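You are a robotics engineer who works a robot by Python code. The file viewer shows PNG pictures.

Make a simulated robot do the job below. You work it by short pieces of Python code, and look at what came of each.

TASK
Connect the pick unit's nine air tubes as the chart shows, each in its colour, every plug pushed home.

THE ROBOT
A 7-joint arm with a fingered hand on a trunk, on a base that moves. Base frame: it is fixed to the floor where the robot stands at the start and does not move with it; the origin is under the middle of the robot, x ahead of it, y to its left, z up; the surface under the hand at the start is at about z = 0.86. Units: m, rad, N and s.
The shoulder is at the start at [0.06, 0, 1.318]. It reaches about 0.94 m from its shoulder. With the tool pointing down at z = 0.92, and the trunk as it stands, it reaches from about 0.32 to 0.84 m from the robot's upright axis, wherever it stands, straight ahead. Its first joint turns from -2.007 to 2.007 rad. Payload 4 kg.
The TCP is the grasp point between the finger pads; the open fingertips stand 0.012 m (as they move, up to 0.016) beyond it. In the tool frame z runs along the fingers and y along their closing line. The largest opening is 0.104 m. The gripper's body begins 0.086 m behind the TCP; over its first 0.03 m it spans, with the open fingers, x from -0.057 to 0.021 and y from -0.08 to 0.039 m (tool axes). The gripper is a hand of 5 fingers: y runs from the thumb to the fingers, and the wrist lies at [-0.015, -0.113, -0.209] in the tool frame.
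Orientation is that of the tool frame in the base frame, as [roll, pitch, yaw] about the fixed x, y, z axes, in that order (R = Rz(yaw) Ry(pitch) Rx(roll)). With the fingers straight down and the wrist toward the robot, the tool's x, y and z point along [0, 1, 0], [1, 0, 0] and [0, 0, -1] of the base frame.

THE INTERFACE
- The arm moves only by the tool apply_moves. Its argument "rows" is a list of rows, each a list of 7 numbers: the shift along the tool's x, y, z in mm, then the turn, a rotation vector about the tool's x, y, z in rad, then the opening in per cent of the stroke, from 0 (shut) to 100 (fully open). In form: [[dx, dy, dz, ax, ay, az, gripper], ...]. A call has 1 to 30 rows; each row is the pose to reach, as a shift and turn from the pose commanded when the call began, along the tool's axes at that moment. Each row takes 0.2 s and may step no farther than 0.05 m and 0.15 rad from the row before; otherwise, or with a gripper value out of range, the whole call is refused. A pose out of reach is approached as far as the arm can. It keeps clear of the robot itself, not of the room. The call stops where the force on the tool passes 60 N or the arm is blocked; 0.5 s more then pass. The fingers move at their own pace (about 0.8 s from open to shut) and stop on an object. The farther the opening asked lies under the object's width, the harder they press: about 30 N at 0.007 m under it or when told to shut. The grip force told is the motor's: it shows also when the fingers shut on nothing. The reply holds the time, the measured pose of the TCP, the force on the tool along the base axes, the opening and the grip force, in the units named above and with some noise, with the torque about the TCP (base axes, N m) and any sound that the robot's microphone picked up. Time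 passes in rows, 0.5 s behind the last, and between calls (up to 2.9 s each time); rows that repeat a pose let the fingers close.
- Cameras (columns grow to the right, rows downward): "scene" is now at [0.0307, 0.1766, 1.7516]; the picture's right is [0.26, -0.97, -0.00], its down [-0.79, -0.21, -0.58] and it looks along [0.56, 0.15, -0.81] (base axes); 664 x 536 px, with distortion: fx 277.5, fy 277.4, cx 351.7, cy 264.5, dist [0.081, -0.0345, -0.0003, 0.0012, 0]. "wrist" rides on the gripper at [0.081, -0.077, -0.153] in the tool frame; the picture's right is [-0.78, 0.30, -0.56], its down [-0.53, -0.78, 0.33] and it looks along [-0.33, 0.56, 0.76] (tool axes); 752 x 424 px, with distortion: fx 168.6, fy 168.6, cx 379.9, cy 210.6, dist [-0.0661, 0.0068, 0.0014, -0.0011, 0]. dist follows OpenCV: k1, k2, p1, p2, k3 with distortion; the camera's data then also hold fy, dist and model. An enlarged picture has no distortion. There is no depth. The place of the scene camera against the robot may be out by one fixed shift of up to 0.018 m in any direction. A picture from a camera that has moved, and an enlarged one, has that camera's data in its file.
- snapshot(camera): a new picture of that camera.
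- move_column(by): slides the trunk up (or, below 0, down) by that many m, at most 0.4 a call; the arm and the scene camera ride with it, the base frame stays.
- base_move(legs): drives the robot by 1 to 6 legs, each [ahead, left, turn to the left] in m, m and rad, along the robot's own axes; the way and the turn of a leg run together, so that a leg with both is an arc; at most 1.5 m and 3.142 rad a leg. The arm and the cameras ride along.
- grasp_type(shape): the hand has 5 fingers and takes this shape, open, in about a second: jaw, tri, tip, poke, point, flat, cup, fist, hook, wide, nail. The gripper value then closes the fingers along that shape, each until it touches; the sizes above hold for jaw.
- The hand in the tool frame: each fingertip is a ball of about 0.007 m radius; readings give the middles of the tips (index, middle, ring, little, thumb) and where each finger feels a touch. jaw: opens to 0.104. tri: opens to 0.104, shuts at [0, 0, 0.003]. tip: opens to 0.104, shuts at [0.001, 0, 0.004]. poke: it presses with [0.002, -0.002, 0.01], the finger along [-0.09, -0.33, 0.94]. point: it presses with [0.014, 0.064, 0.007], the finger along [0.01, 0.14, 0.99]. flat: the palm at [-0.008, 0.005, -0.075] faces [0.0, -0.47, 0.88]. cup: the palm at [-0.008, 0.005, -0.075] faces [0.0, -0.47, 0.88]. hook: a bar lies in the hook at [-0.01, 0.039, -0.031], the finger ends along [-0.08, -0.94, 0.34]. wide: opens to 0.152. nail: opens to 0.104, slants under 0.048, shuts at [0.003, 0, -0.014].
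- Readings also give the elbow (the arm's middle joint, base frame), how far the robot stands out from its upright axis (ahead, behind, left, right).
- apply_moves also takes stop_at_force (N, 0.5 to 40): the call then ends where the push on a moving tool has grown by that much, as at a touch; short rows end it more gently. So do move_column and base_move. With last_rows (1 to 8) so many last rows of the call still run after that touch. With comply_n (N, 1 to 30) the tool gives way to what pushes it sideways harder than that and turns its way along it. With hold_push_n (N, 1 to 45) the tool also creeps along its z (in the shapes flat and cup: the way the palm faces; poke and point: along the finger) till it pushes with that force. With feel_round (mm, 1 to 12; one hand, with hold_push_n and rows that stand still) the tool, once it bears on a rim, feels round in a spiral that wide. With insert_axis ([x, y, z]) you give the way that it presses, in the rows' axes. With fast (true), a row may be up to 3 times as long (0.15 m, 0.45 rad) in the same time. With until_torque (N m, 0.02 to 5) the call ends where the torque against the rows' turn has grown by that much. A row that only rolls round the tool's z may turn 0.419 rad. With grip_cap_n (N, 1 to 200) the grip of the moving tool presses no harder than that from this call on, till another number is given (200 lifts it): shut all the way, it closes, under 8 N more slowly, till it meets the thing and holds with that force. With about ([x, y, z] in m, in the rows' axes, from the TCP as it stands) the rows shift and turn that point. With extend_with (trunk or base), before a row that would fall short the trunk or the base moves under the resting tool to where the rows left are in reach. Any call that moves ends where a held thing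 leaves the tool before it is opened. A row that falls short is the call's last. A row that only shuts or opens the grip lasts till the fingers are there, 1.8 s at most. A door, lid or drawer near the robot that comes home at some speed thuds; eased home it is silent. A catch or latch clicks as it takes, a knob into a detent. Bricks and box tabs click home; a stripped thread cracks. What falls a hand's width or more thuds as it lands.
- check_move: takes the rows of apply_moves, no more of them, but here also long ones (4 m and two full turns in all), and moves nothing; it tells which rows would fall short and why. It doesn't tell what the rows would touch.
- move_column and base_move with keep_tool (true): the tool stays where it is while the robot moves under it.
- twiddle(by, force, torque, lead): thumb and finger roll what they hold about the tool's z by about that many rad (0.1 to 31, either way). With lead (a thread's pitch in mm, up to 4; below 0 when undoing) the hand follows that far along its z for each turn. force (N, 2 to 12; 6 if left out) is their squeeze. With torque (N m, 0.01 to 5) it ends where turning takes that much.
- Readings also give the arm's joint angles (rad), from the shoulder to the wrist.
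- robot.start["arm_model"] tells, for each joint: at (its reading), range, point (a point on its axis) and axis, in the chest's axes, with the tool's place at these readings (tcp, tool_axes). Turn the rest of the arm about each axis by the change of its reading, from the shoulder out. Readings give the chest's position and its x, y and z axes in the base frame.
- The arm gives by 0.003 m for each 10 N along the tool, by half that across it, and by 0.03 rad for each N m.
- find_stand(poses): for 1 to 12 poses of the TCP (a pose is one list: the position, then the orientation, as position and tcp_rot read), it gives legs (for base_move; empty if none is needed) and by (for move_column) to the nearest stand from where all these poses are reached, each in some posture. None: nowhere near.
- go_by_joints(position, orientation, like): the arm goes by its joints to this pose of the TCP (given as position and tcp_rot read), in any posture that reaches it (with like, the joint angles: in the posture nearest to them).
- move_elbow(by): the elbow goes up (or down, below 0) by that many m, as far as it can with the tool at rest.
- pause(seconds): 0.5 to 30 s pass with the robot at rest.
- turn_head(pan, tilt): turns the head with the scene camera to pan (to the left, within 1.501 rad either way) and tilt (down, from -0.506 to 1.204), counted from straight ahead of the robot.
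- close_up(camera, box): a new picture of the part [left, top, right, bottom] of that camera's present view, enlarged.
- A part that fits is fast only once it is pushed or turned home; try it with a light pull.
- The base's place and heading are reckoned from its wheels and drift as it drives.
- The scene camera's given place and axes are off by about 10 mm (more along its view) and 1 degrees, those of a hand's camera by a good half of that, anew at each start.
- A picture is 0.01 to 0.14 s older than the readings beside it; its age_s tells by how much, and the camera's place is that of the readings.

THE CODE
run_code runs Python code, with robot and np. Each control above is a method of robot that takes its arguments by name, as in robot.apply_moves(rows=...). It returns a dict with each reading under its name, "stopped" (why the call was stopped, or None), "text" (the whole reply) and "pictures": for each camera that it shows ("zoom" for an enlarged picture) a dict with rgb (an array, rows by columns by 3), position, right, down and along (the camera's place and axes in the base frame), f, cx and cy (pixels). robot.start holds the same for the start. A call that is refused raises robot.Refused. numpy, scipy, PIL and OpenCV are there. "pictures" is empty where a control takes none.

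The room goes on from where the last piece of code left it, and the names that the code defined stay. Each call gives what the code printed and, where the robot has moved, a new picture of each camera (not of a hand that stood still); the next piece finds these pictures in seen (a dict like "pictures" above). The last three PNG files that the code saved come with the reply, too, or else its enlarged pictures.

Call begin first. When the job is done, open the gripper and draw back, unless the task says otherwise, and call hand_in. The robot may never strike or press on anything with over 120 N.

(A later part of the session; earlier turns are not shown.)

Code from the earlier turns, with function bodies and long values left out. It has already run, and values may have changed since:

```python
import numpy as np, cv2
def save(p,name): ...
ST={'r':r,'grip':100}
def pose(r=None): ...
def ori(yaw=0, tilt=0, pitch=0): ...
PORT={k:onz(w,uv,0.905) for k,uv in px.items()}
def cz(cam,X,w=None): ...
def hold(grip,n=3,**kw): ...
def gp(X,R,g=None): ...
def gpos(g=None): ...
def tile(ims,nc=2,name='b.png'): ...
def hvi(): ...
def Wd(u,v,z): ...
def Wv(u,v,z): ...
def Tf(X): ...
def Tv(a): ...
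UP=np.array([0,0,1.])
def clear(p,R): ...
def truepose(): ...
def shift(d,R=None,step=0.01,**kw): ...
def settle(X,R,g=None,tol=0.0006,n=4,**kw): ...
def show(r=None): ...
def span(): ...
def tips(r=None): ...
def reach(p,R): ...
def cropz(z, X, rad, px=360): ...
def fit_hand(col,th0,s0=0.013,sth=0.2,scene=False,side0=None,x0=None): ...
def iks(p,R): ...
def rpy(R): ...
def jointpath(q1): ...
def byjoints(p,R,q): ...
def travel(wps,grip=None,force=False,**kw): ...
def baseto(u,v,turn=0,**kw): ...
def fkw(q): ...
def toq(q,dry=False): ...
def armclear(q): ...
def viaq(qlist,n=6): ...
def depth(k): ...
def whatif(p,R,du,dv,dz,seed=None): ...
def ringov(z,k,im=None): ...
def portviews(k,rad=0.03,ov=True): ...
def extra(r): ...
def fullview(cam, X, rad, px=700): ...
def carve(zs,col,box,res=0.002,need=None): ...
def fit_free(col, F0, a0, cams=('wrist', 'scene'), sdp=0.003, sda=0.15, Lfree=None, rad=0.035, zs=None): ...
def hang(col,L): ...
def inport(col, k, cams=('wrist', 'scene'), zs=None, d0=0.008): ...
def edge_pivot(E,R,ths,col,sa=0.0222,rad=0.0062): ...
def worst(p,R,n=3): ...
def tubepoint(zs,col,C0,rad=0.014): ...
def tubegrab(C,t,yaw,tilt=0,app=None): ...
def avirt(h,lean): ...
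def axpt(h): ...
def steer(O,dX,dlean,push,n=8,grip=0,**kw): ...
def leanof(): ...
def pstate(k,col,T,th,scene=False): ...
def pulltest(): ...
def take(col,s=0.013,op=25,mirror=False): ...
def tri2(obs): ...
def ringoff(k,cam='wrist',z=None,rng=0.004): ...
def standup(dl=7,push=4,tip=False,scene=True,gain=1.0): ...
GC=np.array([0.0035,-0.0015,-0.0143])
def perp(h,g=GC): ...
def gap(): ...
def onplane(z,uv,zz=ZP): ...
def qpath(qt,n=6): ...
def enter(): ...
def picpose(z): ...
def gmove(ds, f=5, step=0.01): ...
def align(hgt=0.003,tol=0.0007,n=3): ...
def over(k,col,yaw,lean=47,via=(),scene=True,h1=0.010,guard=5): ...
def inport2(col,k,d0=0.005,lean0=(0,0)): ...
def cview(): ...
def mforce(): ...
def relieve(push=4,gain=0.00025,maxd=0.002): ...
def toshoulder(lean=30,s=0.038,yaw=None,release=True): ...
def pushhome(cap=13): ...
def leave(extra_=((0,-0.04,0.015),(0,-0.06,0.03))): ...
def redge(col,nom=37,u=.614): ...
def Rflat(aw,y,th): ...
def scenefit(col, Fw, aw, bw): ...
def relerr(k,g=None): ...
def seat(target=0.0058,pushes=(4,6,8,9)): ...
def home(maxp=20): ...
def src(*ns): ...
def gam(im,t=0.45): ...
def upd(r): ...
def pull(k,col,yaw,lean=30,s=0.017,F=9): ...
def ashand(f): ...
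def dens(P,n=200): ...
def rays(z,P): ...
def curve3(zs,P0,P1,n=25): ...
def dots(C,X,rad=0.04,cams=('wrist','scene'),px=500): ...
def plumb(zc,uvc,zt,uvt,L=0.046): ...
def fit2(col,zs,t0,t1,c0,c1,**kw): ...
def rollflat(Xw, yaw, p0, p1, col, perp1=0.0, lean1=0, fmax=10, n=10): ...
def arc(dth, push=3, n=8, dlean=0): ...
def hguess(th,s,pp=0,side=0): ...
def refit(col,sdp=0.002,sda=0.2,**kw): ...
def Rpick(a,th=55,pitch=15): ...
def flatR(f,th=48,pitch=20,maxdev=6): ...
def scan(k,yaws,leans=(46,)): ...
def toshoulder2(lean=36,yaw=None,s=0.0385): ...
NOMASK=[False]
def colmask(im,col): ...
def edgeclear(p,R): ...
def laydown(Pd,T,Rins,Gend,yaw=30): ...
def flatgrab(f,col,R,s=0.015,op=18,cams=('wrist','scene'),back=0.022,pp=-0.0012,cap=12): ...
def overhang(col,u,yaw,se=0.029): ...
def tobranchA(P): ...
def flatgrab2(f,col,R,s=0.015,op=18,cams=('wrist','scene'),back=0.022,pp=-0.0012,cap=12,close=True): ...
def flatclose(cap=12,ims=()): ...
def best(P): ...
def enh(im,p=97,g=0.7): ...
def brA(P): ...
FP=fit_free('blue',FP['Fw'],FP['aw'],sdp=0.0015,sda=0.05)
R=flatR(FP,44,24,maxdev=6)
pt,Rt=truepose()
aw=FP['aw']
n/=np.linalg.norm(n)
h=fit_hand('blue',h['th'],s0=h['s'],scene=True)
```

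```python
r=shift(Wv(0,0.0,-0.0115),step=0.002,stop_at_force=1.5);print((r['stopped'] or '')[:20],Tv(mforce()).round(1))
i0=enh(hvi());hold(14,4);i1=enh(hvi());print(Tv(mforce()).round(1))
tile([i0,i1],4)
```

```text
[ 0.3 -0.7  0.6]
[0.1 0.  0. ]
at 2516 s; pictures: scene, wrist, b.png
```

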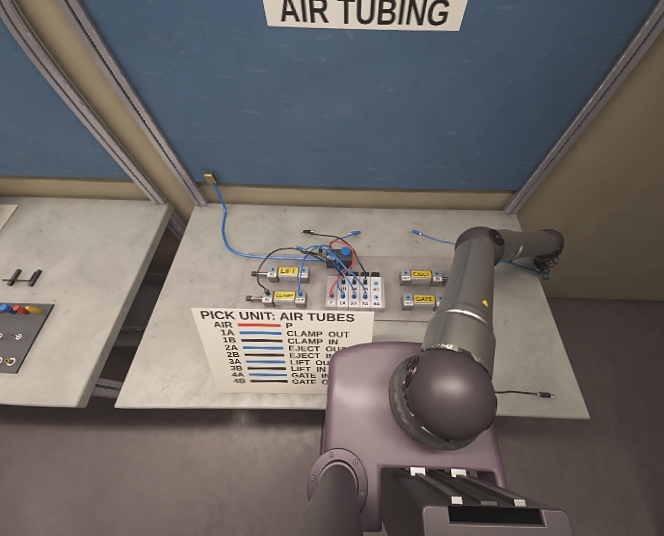

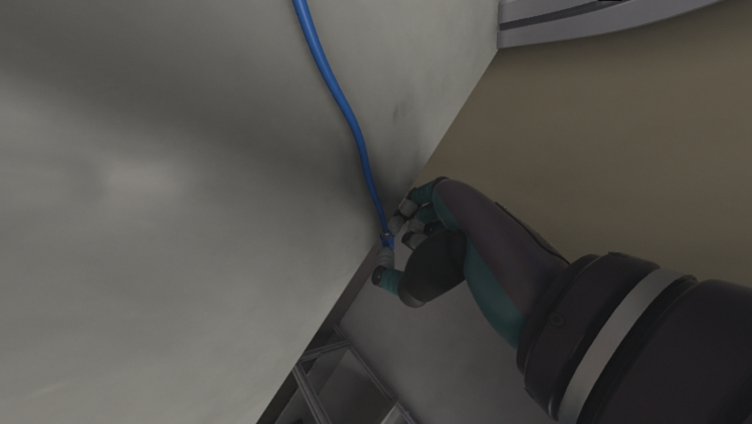

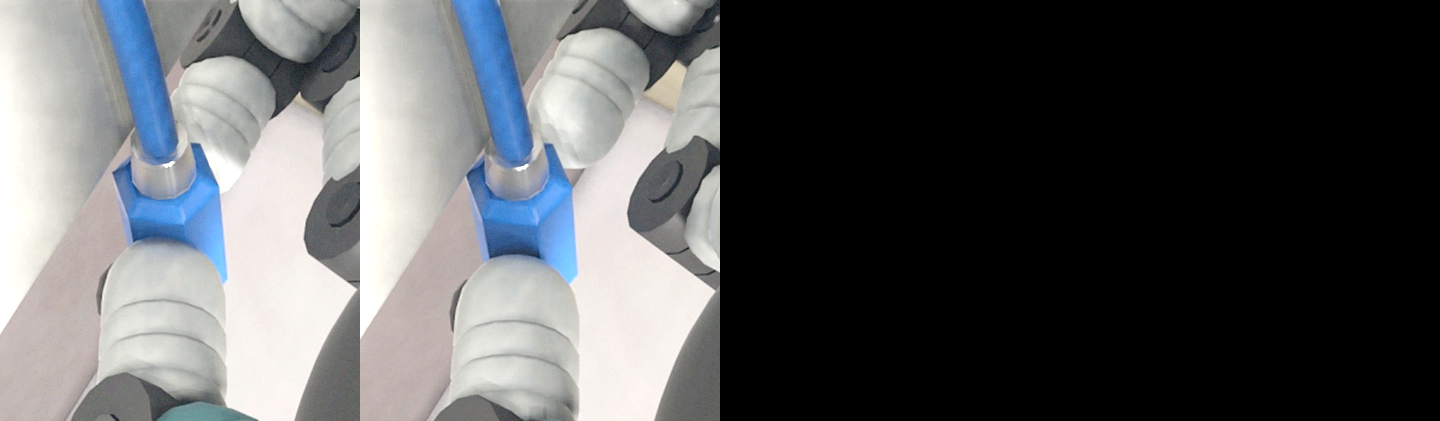

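```python
shift(0.0013*n,step=0.002);i0=enh(hvi())
hold(0,4,grip_cap_n=8);hold(0,2);tips()
for cap in (12,18): hold(0,3,grip_cap_n=cap);tips()
shift(Wv(0,-0.001,0.012),step=0.004,stop_at_force=4);tips()
h=fit_hand('blue',ST['h']['th'],s0=ST['h']['s'],scene=True);ST['h']=h;print(np.round(perp(h),4),gap());tile([i0]+[enh(i) for i in h['ims']+[hvi()]],4,'a.png')
```

```text
w 0.0088 gf 7.9 F [-0.3, -0.2, 0.3] i [5.0, 10.7, -14.1] t [3.1, -11.9, -15.2] touch [0.5, 6.1, -11.2] [1.8, -6.2, -11.8] 
w 0.0082 gf 12.1 F [0.8, -0.6, 0.4] i [4.5, 11.3, -13.9] t [3.1, -11.9, -15.2] touch [2.0, 7.1, -10.2] [2.8, -6.6, -10.9] 
w 0.0081 gf 17.5 F [0.3, 0.0, 0.6] i [3.6, 11.3, -13.5] t [3.1, -11.9, -15.2] touch [0.0, 6.4, -9.8] [0.9, -6.9, -10.3] 
w 0.0081 gf 17.9 F [0.4, 0.7, -0.1] i [3.6, 11.3, -13.5] t [3.1, -11.9, -15.2] touch [-0.3, 5.9, -10.5] [1.4, -7.6, -9.7] 
hand fit: s 16.7 theta 42.9 side -1.4 roll -1.3 off [1.4 0.2 1.3] tip [-14.9  -0.7   8. ] score 372 spread 0.7mm [-0.5 -1.3]
[0.0017 0.0168 0.0014] 23.267574003320586
at 2522 s; pictures: scene, wrist, a.png
```

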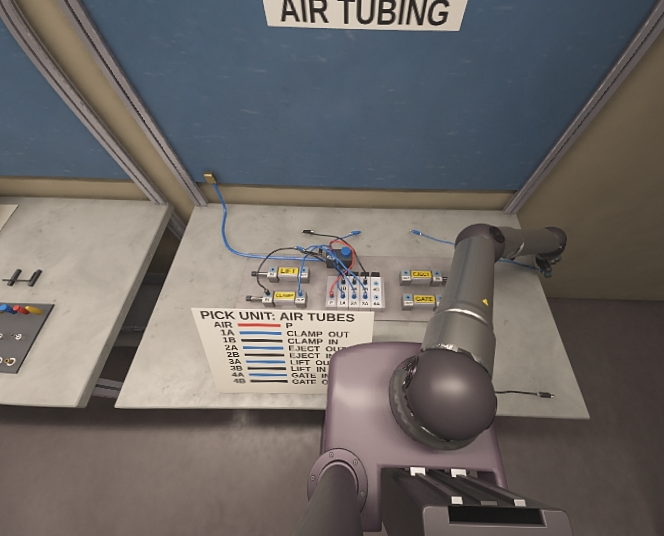

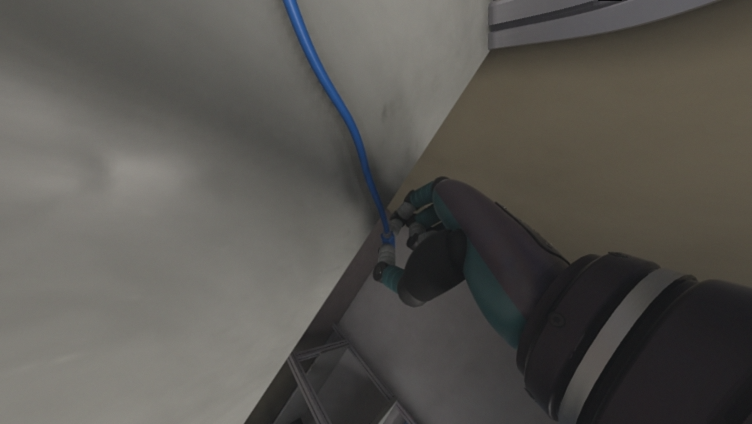

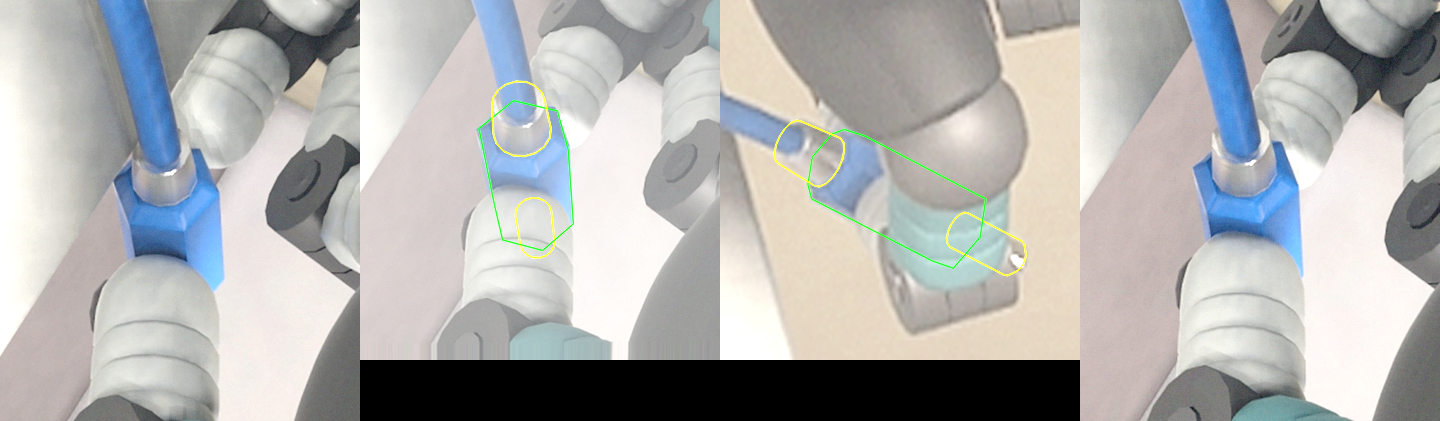

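```python
R0=pose()[1];Rh=ori(np.radians(5),np.radians(-30),np.radians(5))
wp=[gp(Wd(.71,-.50,.93),R0),gp(Wd(.77,-.40,1.08),Rh)]
travel(wp,step=0.025,stop_at_force=4);tips();show()
h=fit_hand('blue',ST['h']['th'],s0=ST['h']['s']);ST['h']=h;print(np.round(perp(h),4));tile([h['im'],enh(hvi())],4)
for u,v,z in ((.85,-.2,1.37),(.87,.0,1.37),(.88,.12,1.37),(.88,.12,1.29)):
    for yaw,t,p in ((30,-20,-10),(40,-20,-10),(30,-10,-15)):
        P=gp(Wd(u,v,z),ori(np.radians(yaw),np.radians(t),np.radians(p)));print(u,v,z,(yaw,t,p),round(reach(*P),3),clear(*P)['wall'],brA(P))
```

```text
w 0.0081 gf 17.6 F [1.0, -0.3, -0.7] i [3.6, 11.3, -13.5] t [1.9, -12.2, -14.4] touch [0.4, 6.4, -9.4] [0.2, -7.3, -10.1] 
G [ 0.7696 -0.3994  1.082 ] F [1.0, -0.3, -0.7] elbow [ 0.553 -0.056  1.463] arm-chart 0.213 q [0.168, 1.114, -0.787, 1.419, -1.351, -0.492, 1.007] 
hand fit: s 15.8 theta 44.2 side 0.3 roll 2.7 off [1.4 0.1 1.4] tip [-15.2  -0.2   7.3] score 333 spread 0.3mm 
[0.0016 0.0166 0.0011]
0.85 -0.2 1.37 (30, -20, -10) 0.564 0.079 [[0.38, 0.52, -0.13, 1.27, -2.28, -0.8, 1.55]]
0.85 -0.2 1.37 (40, -20, -10) 0.582 0.076 [[0.42, 0.58, -0.14, 1.18, -2.22, -0.97, 1.39]]
0.85 -0.2 1.37 (30, -10, -15) 0.579 0.078 [[0.45, 0.58, -0.13, 1.2, -2.16, -0.96, 1.57]]
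0.87 0.0 1.37 (30, -20, -10) 0.533 0.059 [[-0.07, 0.42, -0.19, 1.41, -2.53, -0.53, 1.99]]
0.87 0.0 1.37 (40, -20, -10) 0.543 0.056 [[0.02, 0.45, -0.15, 1.37, -2.36, -0.66, 1.7]]
0.87 0.0 1.37 (30, -10, -15) 0.536 0.058 [[0.06, 0.45, -0.11, 1.4, -2.28, -0.62, 1.85]]
0.88 0.12 1.37 (30, -20, -10) 0.548 0.049 [[-0.37, 0.48, -0.28, 1.34, -2.8, -0.47, 2.4]]
0.88 0.12 1.37 (40, -20, -10) 0.552 0.046 [[-0.27, 0.49, -0.22, 1.32, -2.54, -0.55, 2.02]]
0.88 0.12 1.37 (30, -10, -15) 0.543 0.048 [[-0.22, 0.47, -0.17, 1.37, -2.47, -0.49, 2.17]]
0.88 0.12 1.29 (30, -20, -10) 0.52 0.049 [[-0.37, 0.56, -0.28, 1.47, -2.57, -0.29, 2.18]]
0.88 0.12 1.29 (40, -20, -10) 0.524 0.046 [[-0.23, 0.56, -0.15, 1.45, -2.32, -0.38, 1.77]]
0.88 0.12 1.29 (30, -10, -15) 0.516 0.048 [[-0.18, 0.55, -0.11, 1.49, -2.18, -0.33, 1.85]]
at 2534 s; pictures: scene, wrist, b.png
```

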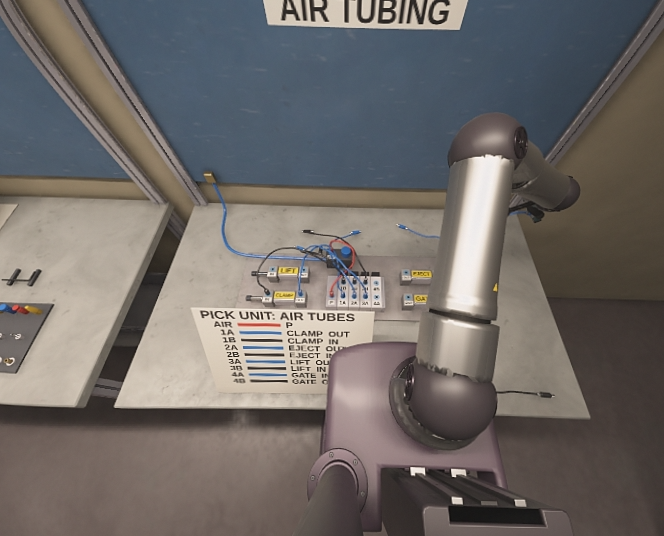

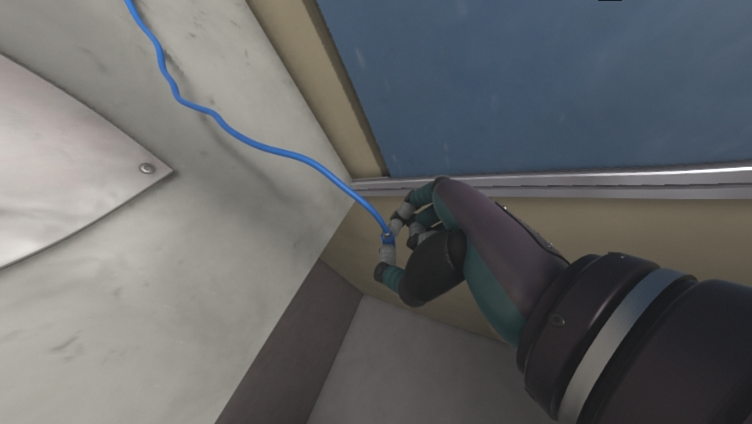

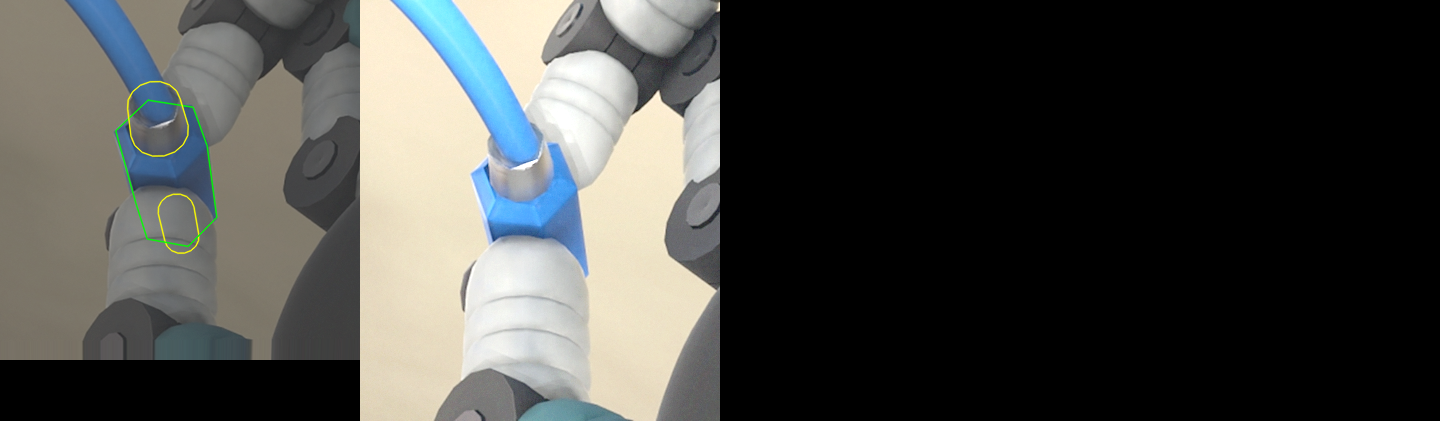

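```python
Rh=ori(np.radians(28),np.radians(-20),np.radians(-14))
wp=[gp(Wd(.84,-.27,1.24),ori(np.radians(15),np.radians(-28),np.radians(-5))),gp(Wd(.88,-.17,1.36),Rh),gp(Wd(.893,0.0,1.365),Rh),gp(Wd(.893,0.125,1.365),Rh)]
print([brA(p)[:1] for p in wp])
travel(wp,step=0.025,stop_at_force=4);tips();show();upd(robot.pause(seconds=2))
h=fit_hand('blue',ST['h']['th'],s0=ST['h']['s']);ST['h']=h;print(np.round(perp(h),4))
Xg=Wd(.86,.21,.95)
zs=[fullview('scene',Xg,0.13),fullview('wrist',Xg,0.13)];tile([z['rgb'] for z in zs],2)
```

```text
[[[0.37, 0.64, -0.15, 1.47, -2.16, -0.32, 1.4]], [[0.34, 0.55, -0.1, 1.27, -2.21, -0.7, 1.53]], [[-0.03, 0.47, -0.15, 1.39, -2.43, -0.46, 1.9]], [[-0.37, 0.5, -0.28, 1.36, -2.71, -0.38, 2.35]]]
w 0.0077 gf 18.5 F [0.1, 0.2, -1.0] i [3.3, 10.3, -14.9] t [2.8, -12.0, -15.8] touch [0.3, 5.6, -9.5] [1.5, -6.7, -10.6] 
G [0.8921 0.1248 1.3643] F [0.1, 0.2, -1.0] elbow [0.395 0.148 1.589] arm-chart 0.223 q [-0.777, 0.651, -0.963, 1.377, -1.983, -0.567, 1.909] 
hand fit: s 15.7 theta 89.5 side 1.5 roll -5.1 off [-0.   0.3 -1.1] tip [-25.    0.4 -15.4] score 254 spread 2.9mm 
[-0.0014  0.0165  0.0012]
at 2566 s; pictures: scene, wrist, b.png
```

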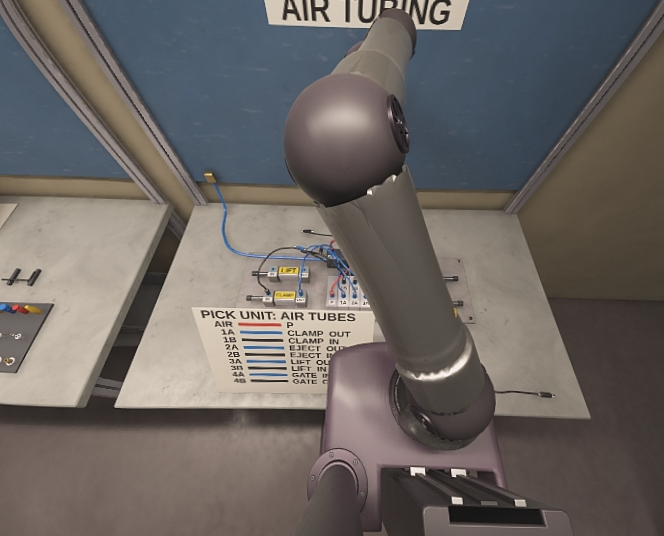

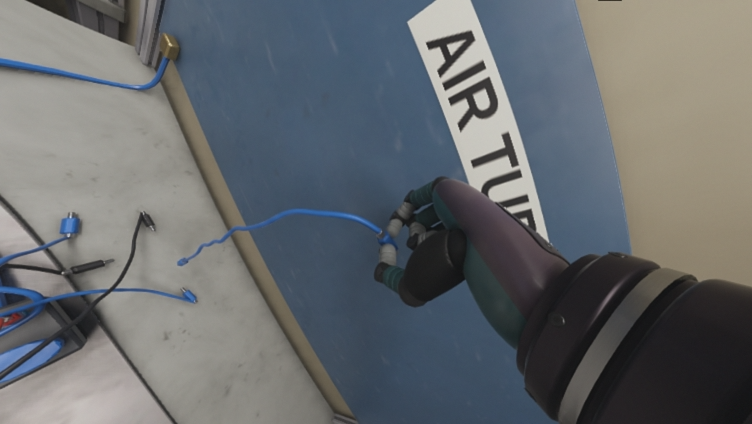

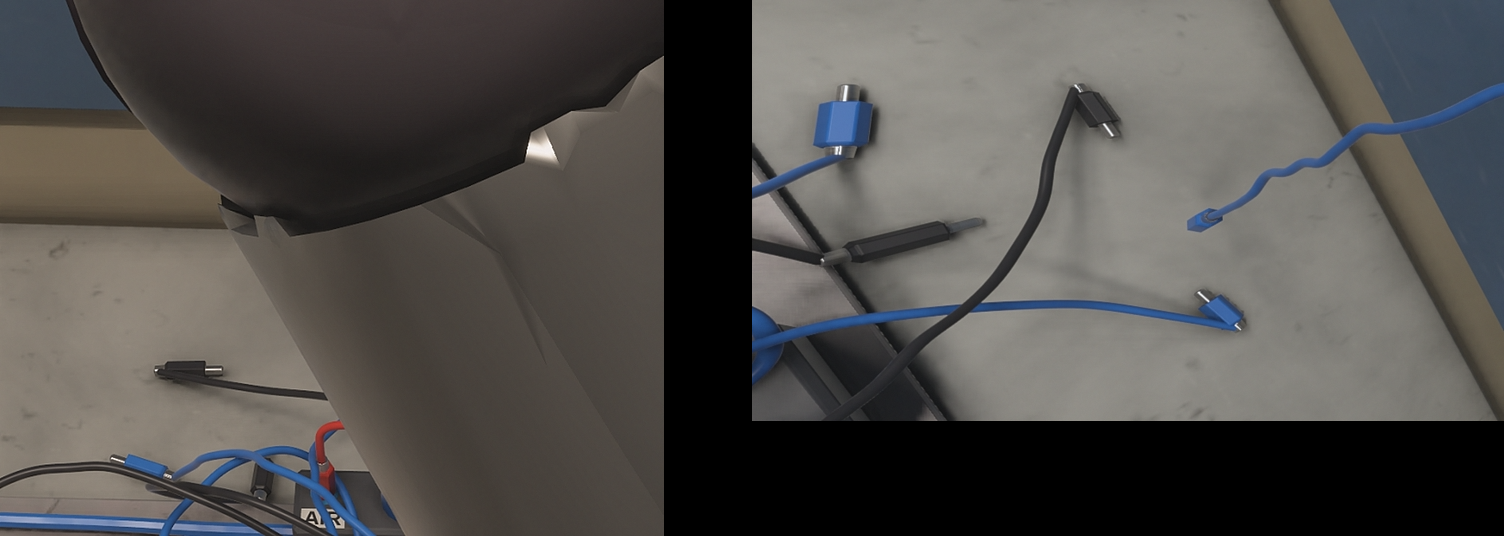

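```python
h=fit_hand('blue',np.radians(55),s0=0.0155,sth=0.12);ST['h']=h;print(np.round(perp(h),4));tile([h['im'],enh(hvi())],4)
print([onplane(zs[1],(1204-752,220),zz).round(3) for zz in (.91,.95)])
```

```text
hand fit: s 15.6 theta 89.7 side 1.6 roll -5.3 off [-0.   0.2 -1.2] tip [-24.9   0.3 -15.6] score 262 spread 3.1mm 
[-0.0015  0.0164  0.001 ]
[array([0.851, 0.198, 0.91 ]), array([0.844, 0.197, 0.95 ])]
at 2566 s; pictures: b.png
```

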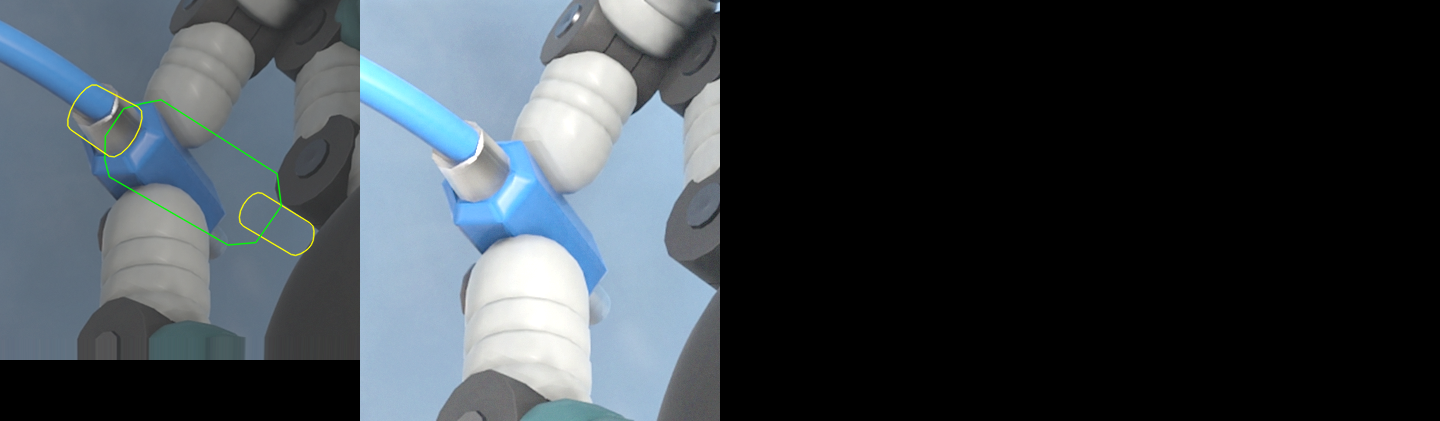

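```python
G=Tf(gpos());Rh=pose()[1]
wp=[gp(Wd(G[0]+.005,G[1]+.01,1.295),Rh),gp(Wd(G[0]-.02,G[1]-.015,1.24),Rh),gp(Wd(.77,.04,1.13),ori(np.radians(15),np.radians(-10),np.radians(-5)))]
travel(wp,step=0.02,stop_at_force=4);tips();show()
upd(robot.move_elbow(by=.1))
NOMASK[0]=True
try: h=fit_hand('blue',np.radians(62),s0=0.0155,sth=0.12);ST['h']=h;print(np.round(perp(h),4))
finally: NOMASK[0]=False
tile([h['im'],enh(hvi())],4)
z=fullview('scene',Wd(.75,.15,.95),0.22);save(z['rgb'],'a.png')
```

```text
w 0.0076 gf 18.2 F [-0.4, -0.7, 0.6] i [4.6, 10.2, -14.0] t [2.5, -11.7, -15.3] touch [0.0, 5.3, -9.8] [0.4, -6.2, -9.5] 
G [0.7702 0.0403 1.1283] F [-0.4, -0.7, 0.6] elbow [0.432 0.128 1.573] arm-chart 0.222 q [-0.6, 0.712, -0.684, 1.934, -1.051, -0.37, 1.054] 
hand fit: s 14.7 theta 63.1 side -1.1 roll 6.9 off [ 1.4 -0.5  2.7] tip [-18.7  -2.1   0.3] score 407 spread 0.4mm 
[ 0.003   0.0144 -0.0001]
at 2581 s; pictures: scene, wrist, b.png, a.png
```

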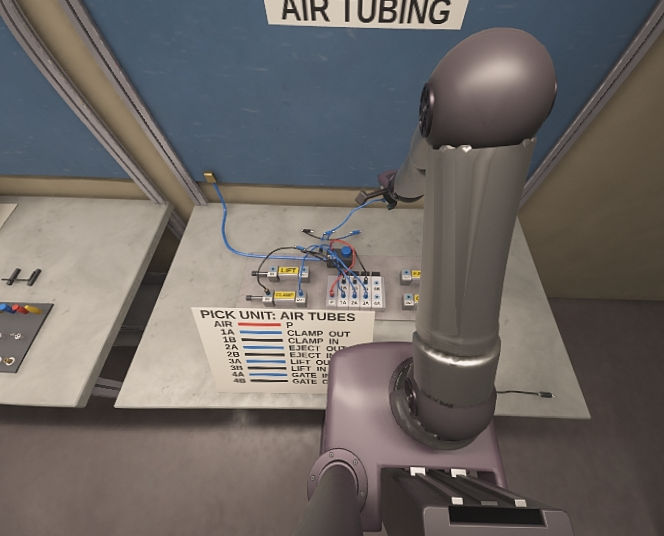

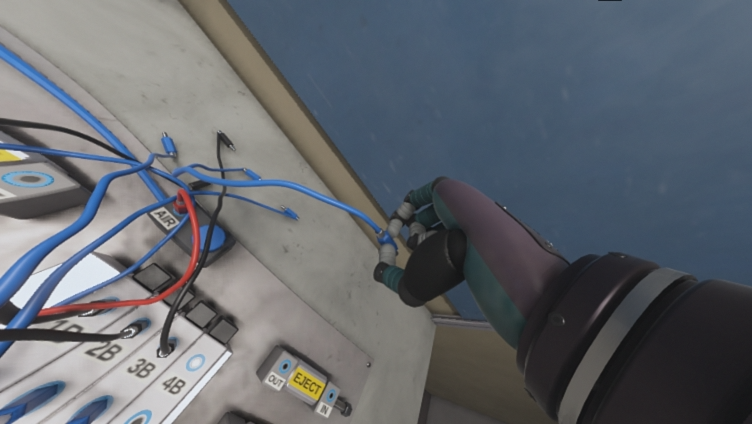

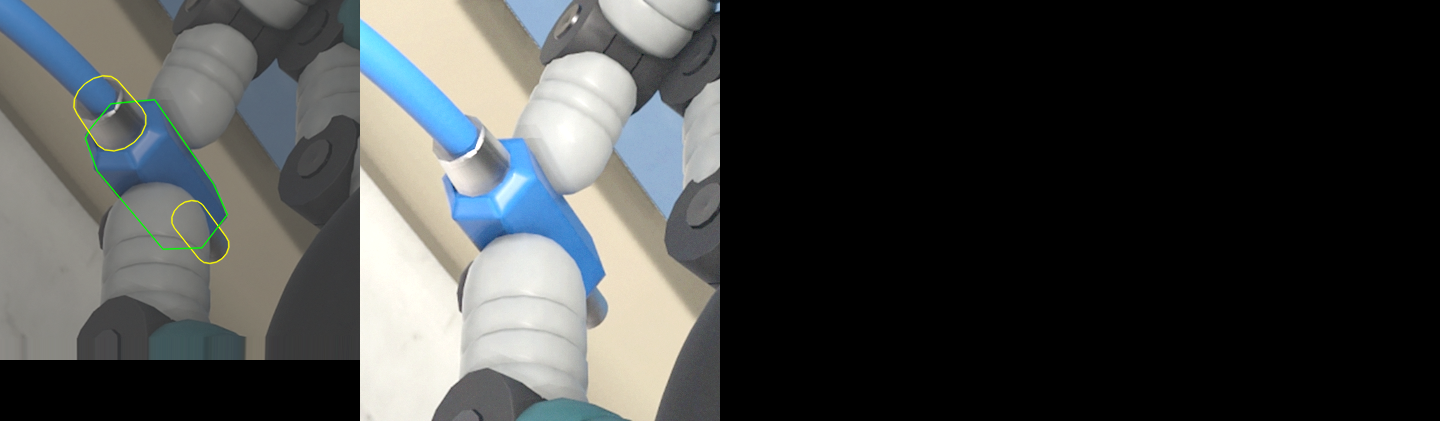

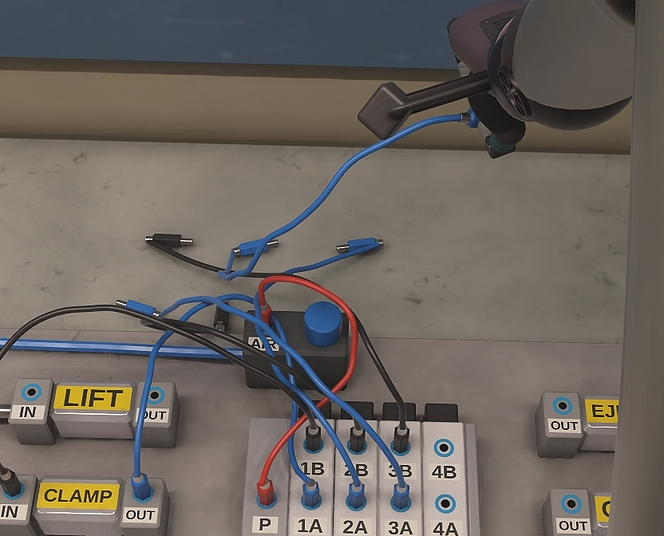

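```python
scan('A4',(10,15,20,25),(48,))
travel([gp(Wd(.68,0.0,1.06),ori(np.radians(10),np.radians(15),0)),gp(Wd(.60,.01,1.0),ori(np.radians(15),np.radians(35),0))],step=0.02,stop_at_force=4);tips();show()
h=fit_hand('blue',ST['h']['th'],s0=ST['h']['s'],scene=True);ST['h']=h;print(np.round(perp(h),4))
over('A4','blue',18,49,via=[(Wd(.565,.04,.95),None)],h1=.009,guard=3.5)
```

```text
10 48 ins 0.004 0.016 0.061 | shoulder 0.027 0.019 0.021
15 48 ins 0.004 0.014 0.069 | shoulder 0.027 0.017 0.028
20 48 ins 0.004 0.012 0.077 | shoulder 0.027 0.015 0.035
25 48 ins 0.004 0.011 0.085 | shoulder 0.027 0.013 0.042
w 0.0076 gf 18.1 F [0.8, 0.8, -1.3] i [4.4, 10.2, -13.9] t [2.8, -12.4, -14.9] touch [0.1, 4.7, -10.1] [1.4, -6.9, -9.0] 
G [0.6002 0.0082 0.9994] F [0.8, 0.8, -1.3] elbow [ 0.411 -0.273  1.454] arm-chart 0.173 q [1.012, 1.138, 0.567, 2.091, -1.73, -0.351, 0.942] 
hand fit: s 14.5 theta 67.1 side -2.8 roll 1.0 off [ 1.5 -0.3  3.5] tip [-19.3  -2.7  -0.5] score 656 spread 0.4mm [0.3 0.3]
[0.0038 0.0144 0.0001]
hand fit: s 13.2 theta 78.5 side -3.8 roll 2.3 off [ 0.9 -0.8  4.3] tip [-20.1  -3.6  -5.1] score 719 spread 0.5mm [1.4 1.4]
ring A4 wrist off mm -0.6 -2.1 score 45.6
hand fit: s 14.0 theta 78.5 side -3.9 roll 2.7 off [ 1.1 -0.2  5.3] tip [-20.7  -3.   -3.9] score 745 spread 1.0mm [-0.4 -0.5]
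ring A4 wrist off mm 1.3 -0.6 score 43.2
ring A4 scene off mm 4.4 3.9 score 8.2
tip-ring [0.2 0.2 3. ]
G [0.5505 0.0598 0.9431] F [-0.1, -1.1, -0.2] elbow [ 0.421 -0.302  1.348] arm-chart 0.154 q [1.033, 1.45, 0.468, 2.014, -1.861, -0.527, 0.883] 
{'chart': 0.073, 'wall': 0.36, 'table': 0.062, 'unit': 0.011, 'plugs': 0.012}
at 2599 s; pictures: scene, wrist, b.png
```

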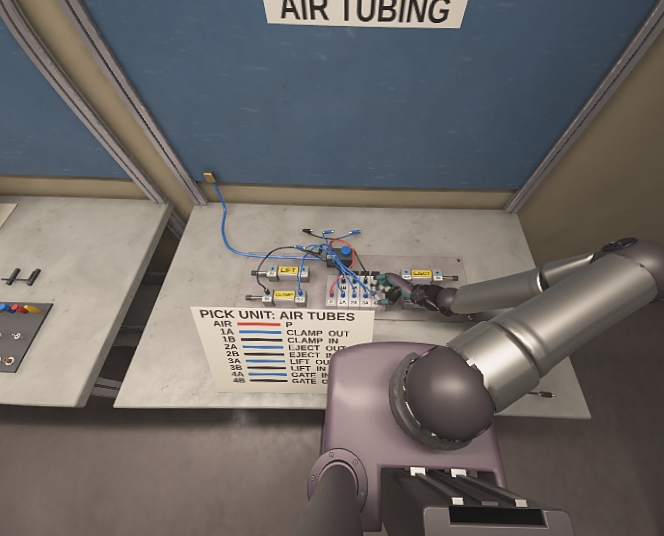

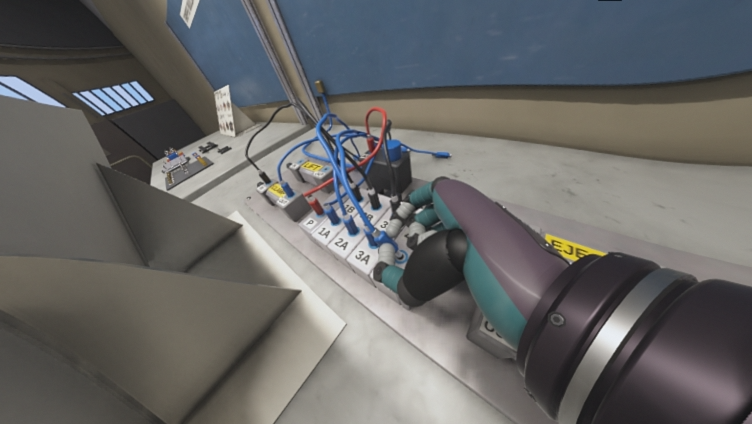

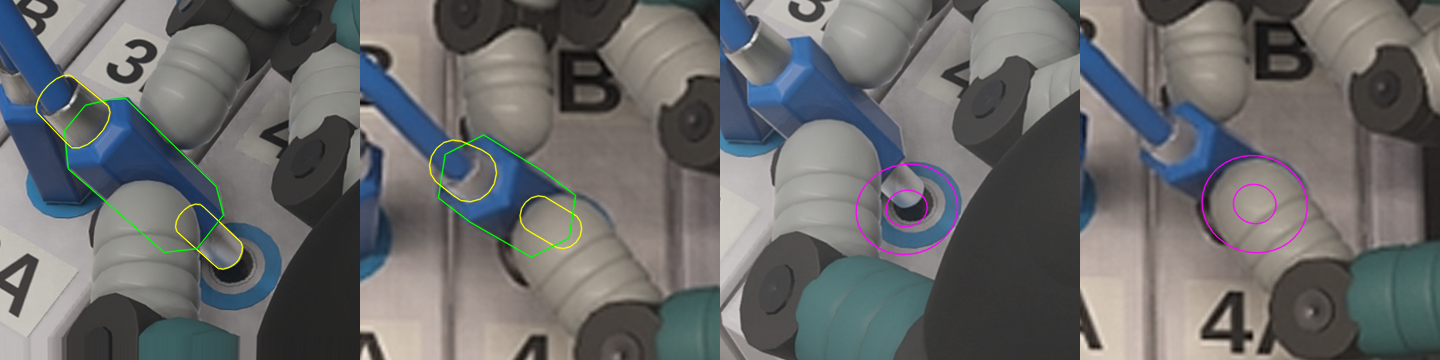

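```python
shift(np.array([0,0,0.015]),step=0.005)
travel([gp(Wd(.53,-0.01,.975),ori(np.radians(5),np.radians(15),0)),gp(Wd(.60,-0.005,.96),ori(np.radians(-8),np.radians(12),0))],step=0.012,stop_at_force=3);tips();show()
h=fit_hand('blue',ST['h']['th'],s0=ST['h']['s'],scene=True);ST['h']=h;print(np.round(perp(h),4));tile(h['ims']+[hvi()],4)
E=Wd(.616,.0265,.9068);O=axpt(h)
for tl in (5,12,18):
    R=ori(np.radians(-8),np.radians(tl),0)
    for th in (78,60,42):
        t=np.radians(th);a=np.array([-np.sin(t),0,np.cos(t)]);n=np.array([np.cos(t),0,np.sin(t)]);e=O-0.009*a+0.0062*n;P=gp(E,R,e);c=clear(*P);print(tl,th,c['chart'],c['unit'],c['plugs'],'tip z %.3f'%((P[0]+R@(O+0.026*a))[2]))
z=fullview('scene',Wd(.72,.12,.93),0.2);save(z['rgb'],'a.png')
```

```text
w 0.0068 gf 17.5 F [-0.5, -0.8, -0.8] i [4.4, 10.2, -13.9] t [1.5, -12.1, -14.7] touch [-0.5, 4.8, -7.9] [-0.7, -7.1, -8.0] 
G [ 0.5995 -0.0033  0.96  ] F [-0.5, -0.8, -0.8] elbow [ 0.525 -0.106  1.489] arm-chart 0.069 q [0.351, 1.031, 0.148, 2.292, -0.206, -0.808, 0.089] 
hand fit: s 11.8 theta 98.9 side 1.6 roll 51.7 off [-1.  -1.   6.2] tip [-21.6  -1.3 -11.8] score 502 spread 0.4mm [-0.4 -0.1]
[ 0.0063  0.0124 -0.0004]
5 78 0.042 -0.001 0.054 tip z 0.902
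5 60 0.043 -0.003 0.054 tip z 0.892
5 42 0.043 -0.004 0.054 tip z 0.883
12 78 0.06 -0.001 0.058 tip z 0.898
12 60 0.061 -0.002 0.058 tip z 0.888
12 42 0.06 -0.003 0.057 tip z 0.880
18 78 0.076 -0.0 0.059 tip z 0.895
18 60 0.077 -0.001 0.058 tip z 0.885
18 42 0.077 -0.002 0.057 tip z 0.877
at 2609 s; pictures: scene, wrist, b.png, a.png
```

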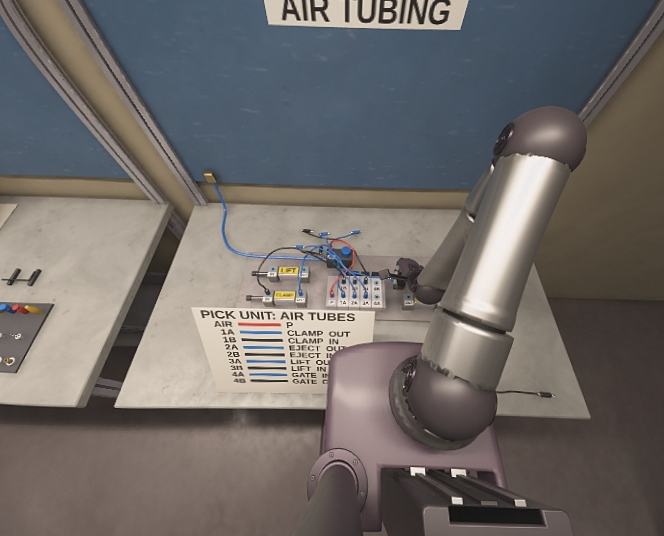

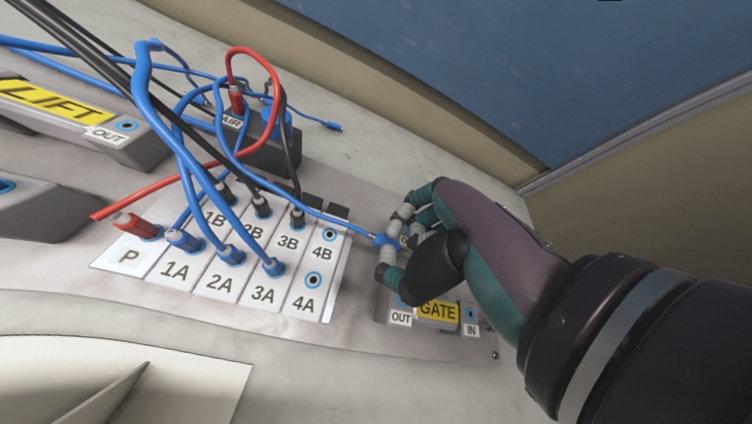

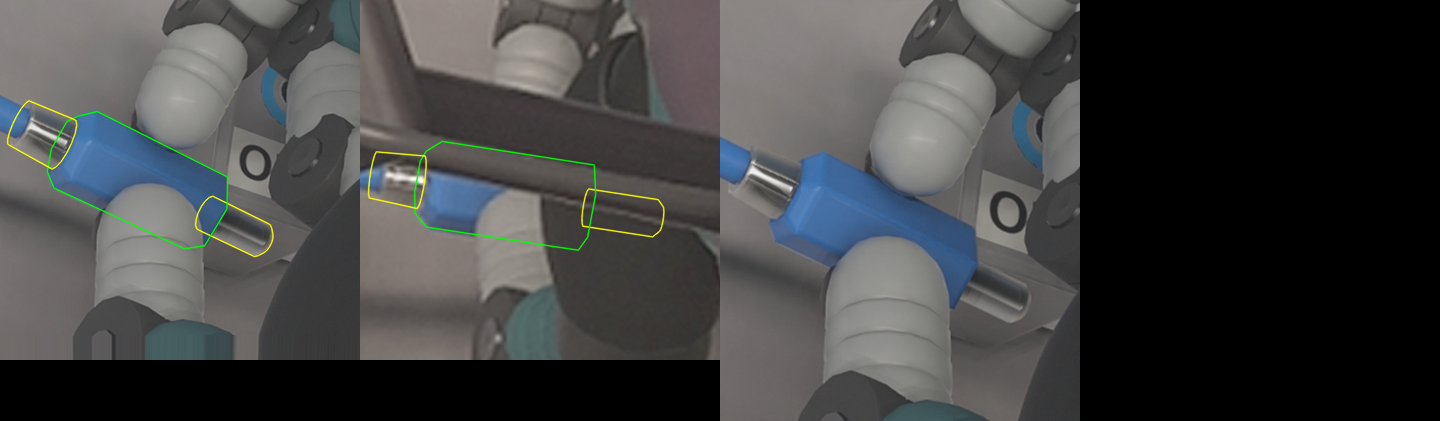

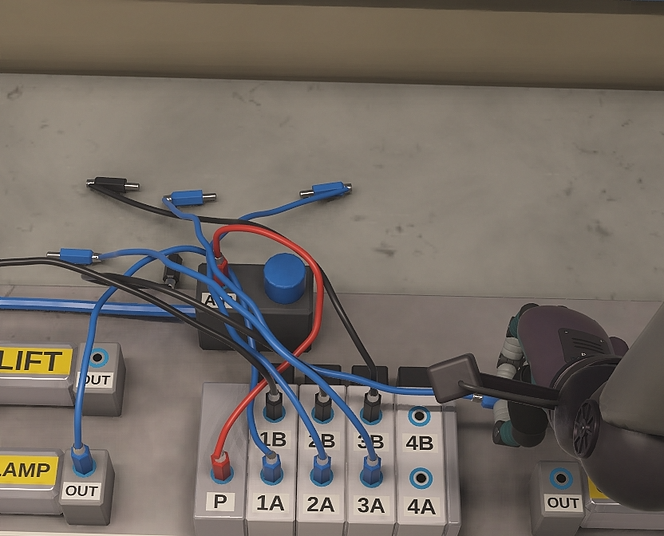

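```python
h=ST['h'];O=axpt(h);R=ori(np.radians(-8),np.radians(14),0);X=Wd(.612,.0075,.9125)
print(clear(*gp(X,R,O)))
settle(X+[0,0,0.015],R,g=O,stop_at_force=3,n=1)
settle(X,R,g=O,stop_at_force=2,n=2);tips()
h=fit_hand('blue',h['th'],s0=h['s'],scene=False);ST['h']=h;pt,Rt=truepose();Fw,aw=pt+Rt@h['F'],Rt@h['a'];print('F',Tf(Fw),'a',Tv(aw).round(2),'collar',Tf(Fw-.029*aw))
z=fullview('wrist',Wd(.612,.02,.912),0.035);zr=fullview('wrist',PORT['P']+[0,0,.035],0.03);tile([z['rgb'],zr['rgb']],2)
```

```text
{'chart': 0.071, 'wall': 0.299, 'table': 0.053, 'unit': 0.009, 'plugs': 0.066}
w 0.007 gf 18.3 F [-1.0, -0.5, 0.1] i [3.5, 9.2, -13.6] t [1.5, -12.1, -14.7] touch [0.5, 5.1, -8.0] [-1.5, -6.6, -7.9] 
hand fit: s 11.7 theta 85.7 side 3.6 roll 53.9 off [ 0.4 -0.9  5.5] tip [-20.7  -0.8  -6.9] score 460 spread 0.6mm 
F [ 0.6108 -0.0021  0.9094] a [-0.08 -0.95 -0.31] collar [0.613  0.0254 0.9184]
at 2612 s; pictures: scene, wrist, b.png
```

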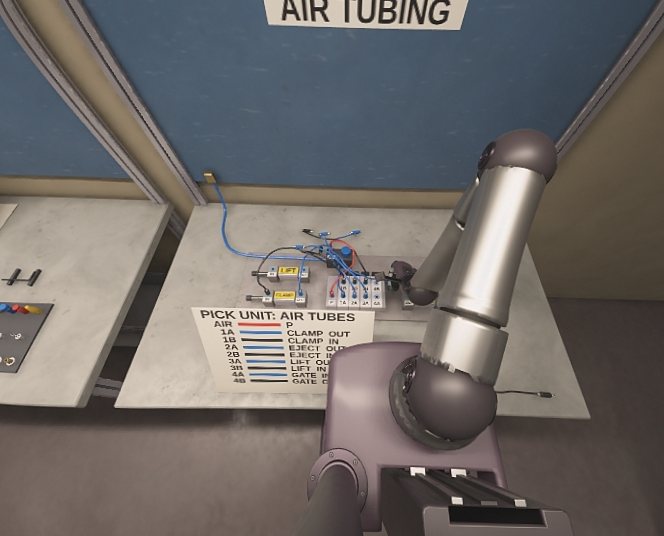

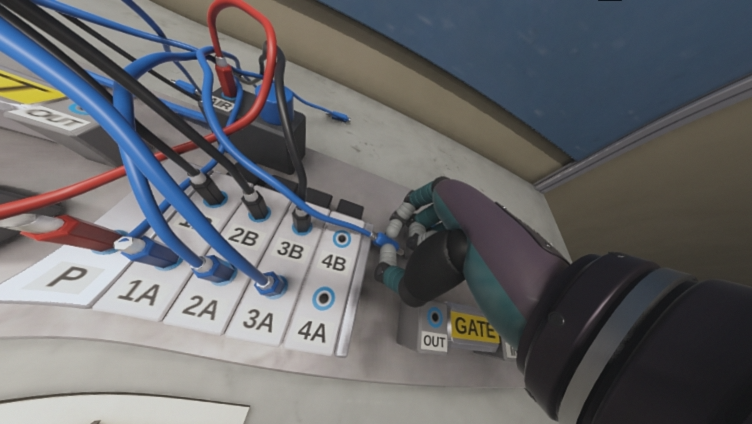

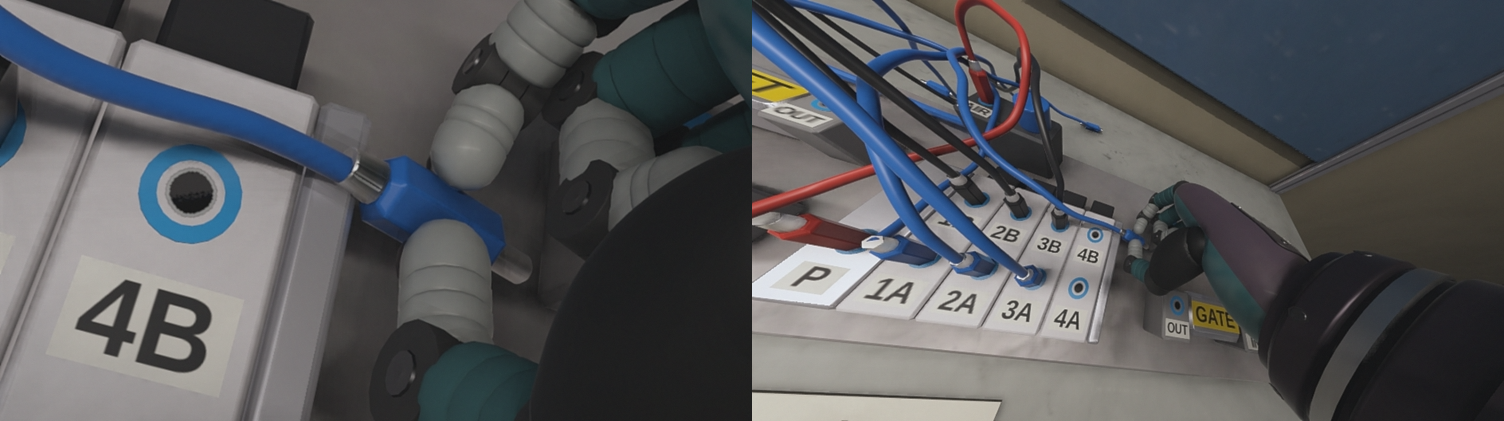

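```python
r=shift(Wv(0,0,-0.008),step=0.0015,stop_at_force=1.5);print((r['stopped'] or '')[:20])
pt,Rt=truepose();Fw,aw=pt+Rt@h['F'],Rt@h['a']
hold(22,4);gmove([(0,-0.004,0.022),(0.0,-0.015,0.012)],f=3);hold(30,2)
aw=aw-0.2*UP;aw/=np.linalg.norm(aw)
FP=fit_free('blue',Fw-[0,0,.003],aw,sdp=0.003,sda=0.15);print('F',Tf(FP['Fw']),'a',Tv(FP['aw']).round(3),'b',Tv(FP['bw']).round(2))
tile(FP['ims']+[enh(cropz(cz('wrist',FP['Fw']-.012*FP['aw']),FP['Fw']-.012*FP['aw'],0.025)['rgb'])],4)
```

```text
stopped in row 6: th
free fit: tip [ 0.5946 -0.0062  0.884 ] axis [ 0.46 -0.62 -0.63] Lfree 60.0 score 194 spread 37.9
F [0.5891 0.0012 0.8916] a [ 0.461 -0.624 -0.631] b [ 0.57 -0.34  0.75]
at 2620 s; pictures: scene, wrist, b.png
```

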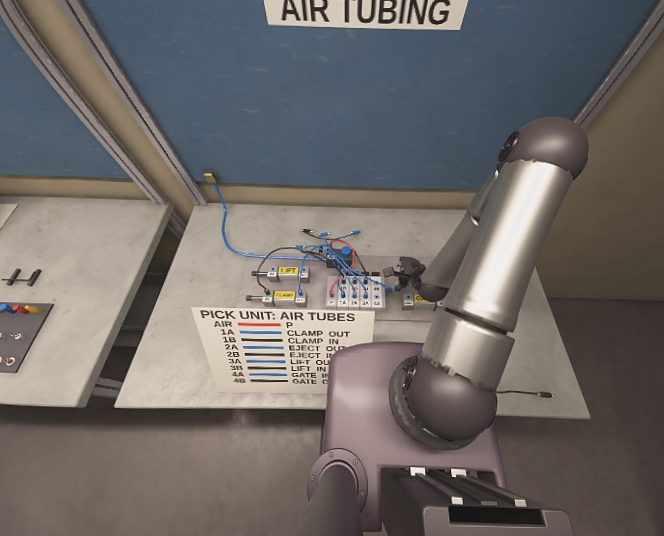

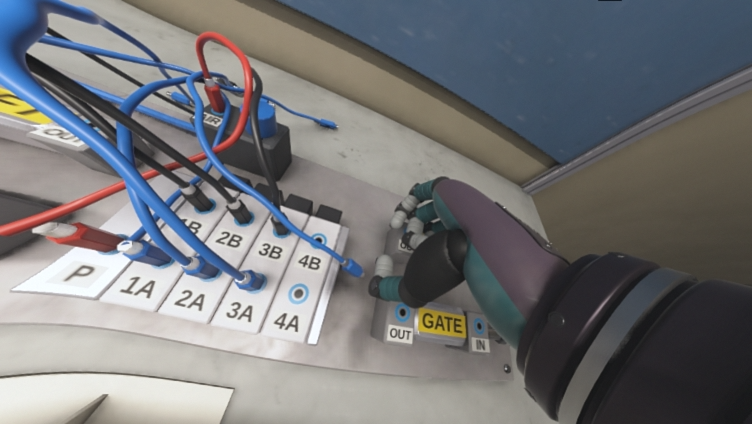

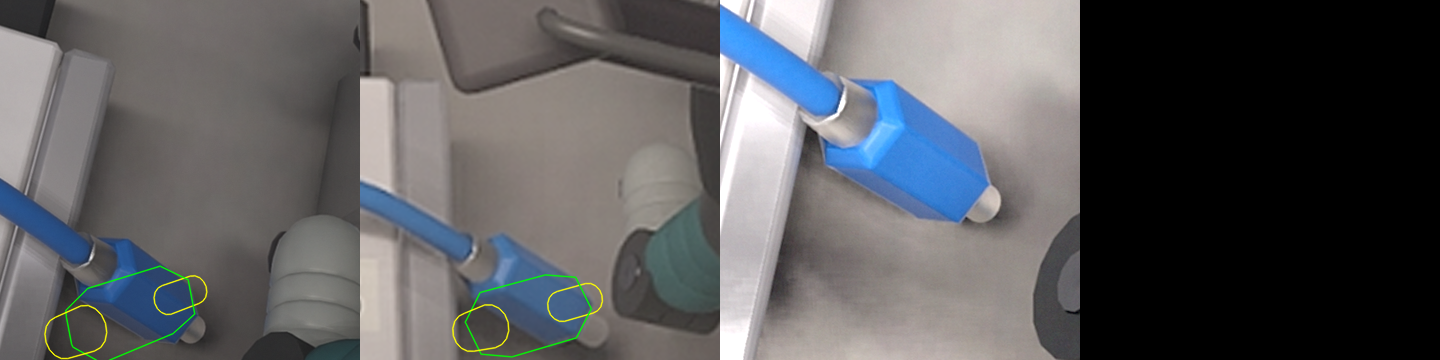

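```python
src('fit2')
Xg=Wd(.59,.008,.895);zs=[cropz(cz(c,Xg),Xg,0.035) for c in ('wrist','scene')];tile([z['rgb'] for z in zs],2)
zr=fullview('scene',PORT['P']+[0,0,.035],0.03);save(zr['rgb'],'a.png')
```

```text
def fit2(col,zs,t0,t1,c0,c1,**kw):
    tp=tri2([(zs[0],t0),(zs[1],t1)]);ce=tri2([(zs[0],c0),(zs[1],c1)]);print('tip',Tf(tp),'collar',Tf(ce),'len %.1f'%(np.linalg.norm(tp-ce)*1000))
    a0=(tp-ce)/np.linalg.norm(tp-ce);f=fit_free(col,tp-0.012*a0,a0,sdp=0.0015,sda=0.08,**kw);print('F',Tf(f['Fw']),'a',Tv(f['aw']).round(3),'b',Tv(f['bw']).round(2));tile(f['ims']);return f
at 2620 s; pictures: b.png, a.png
```

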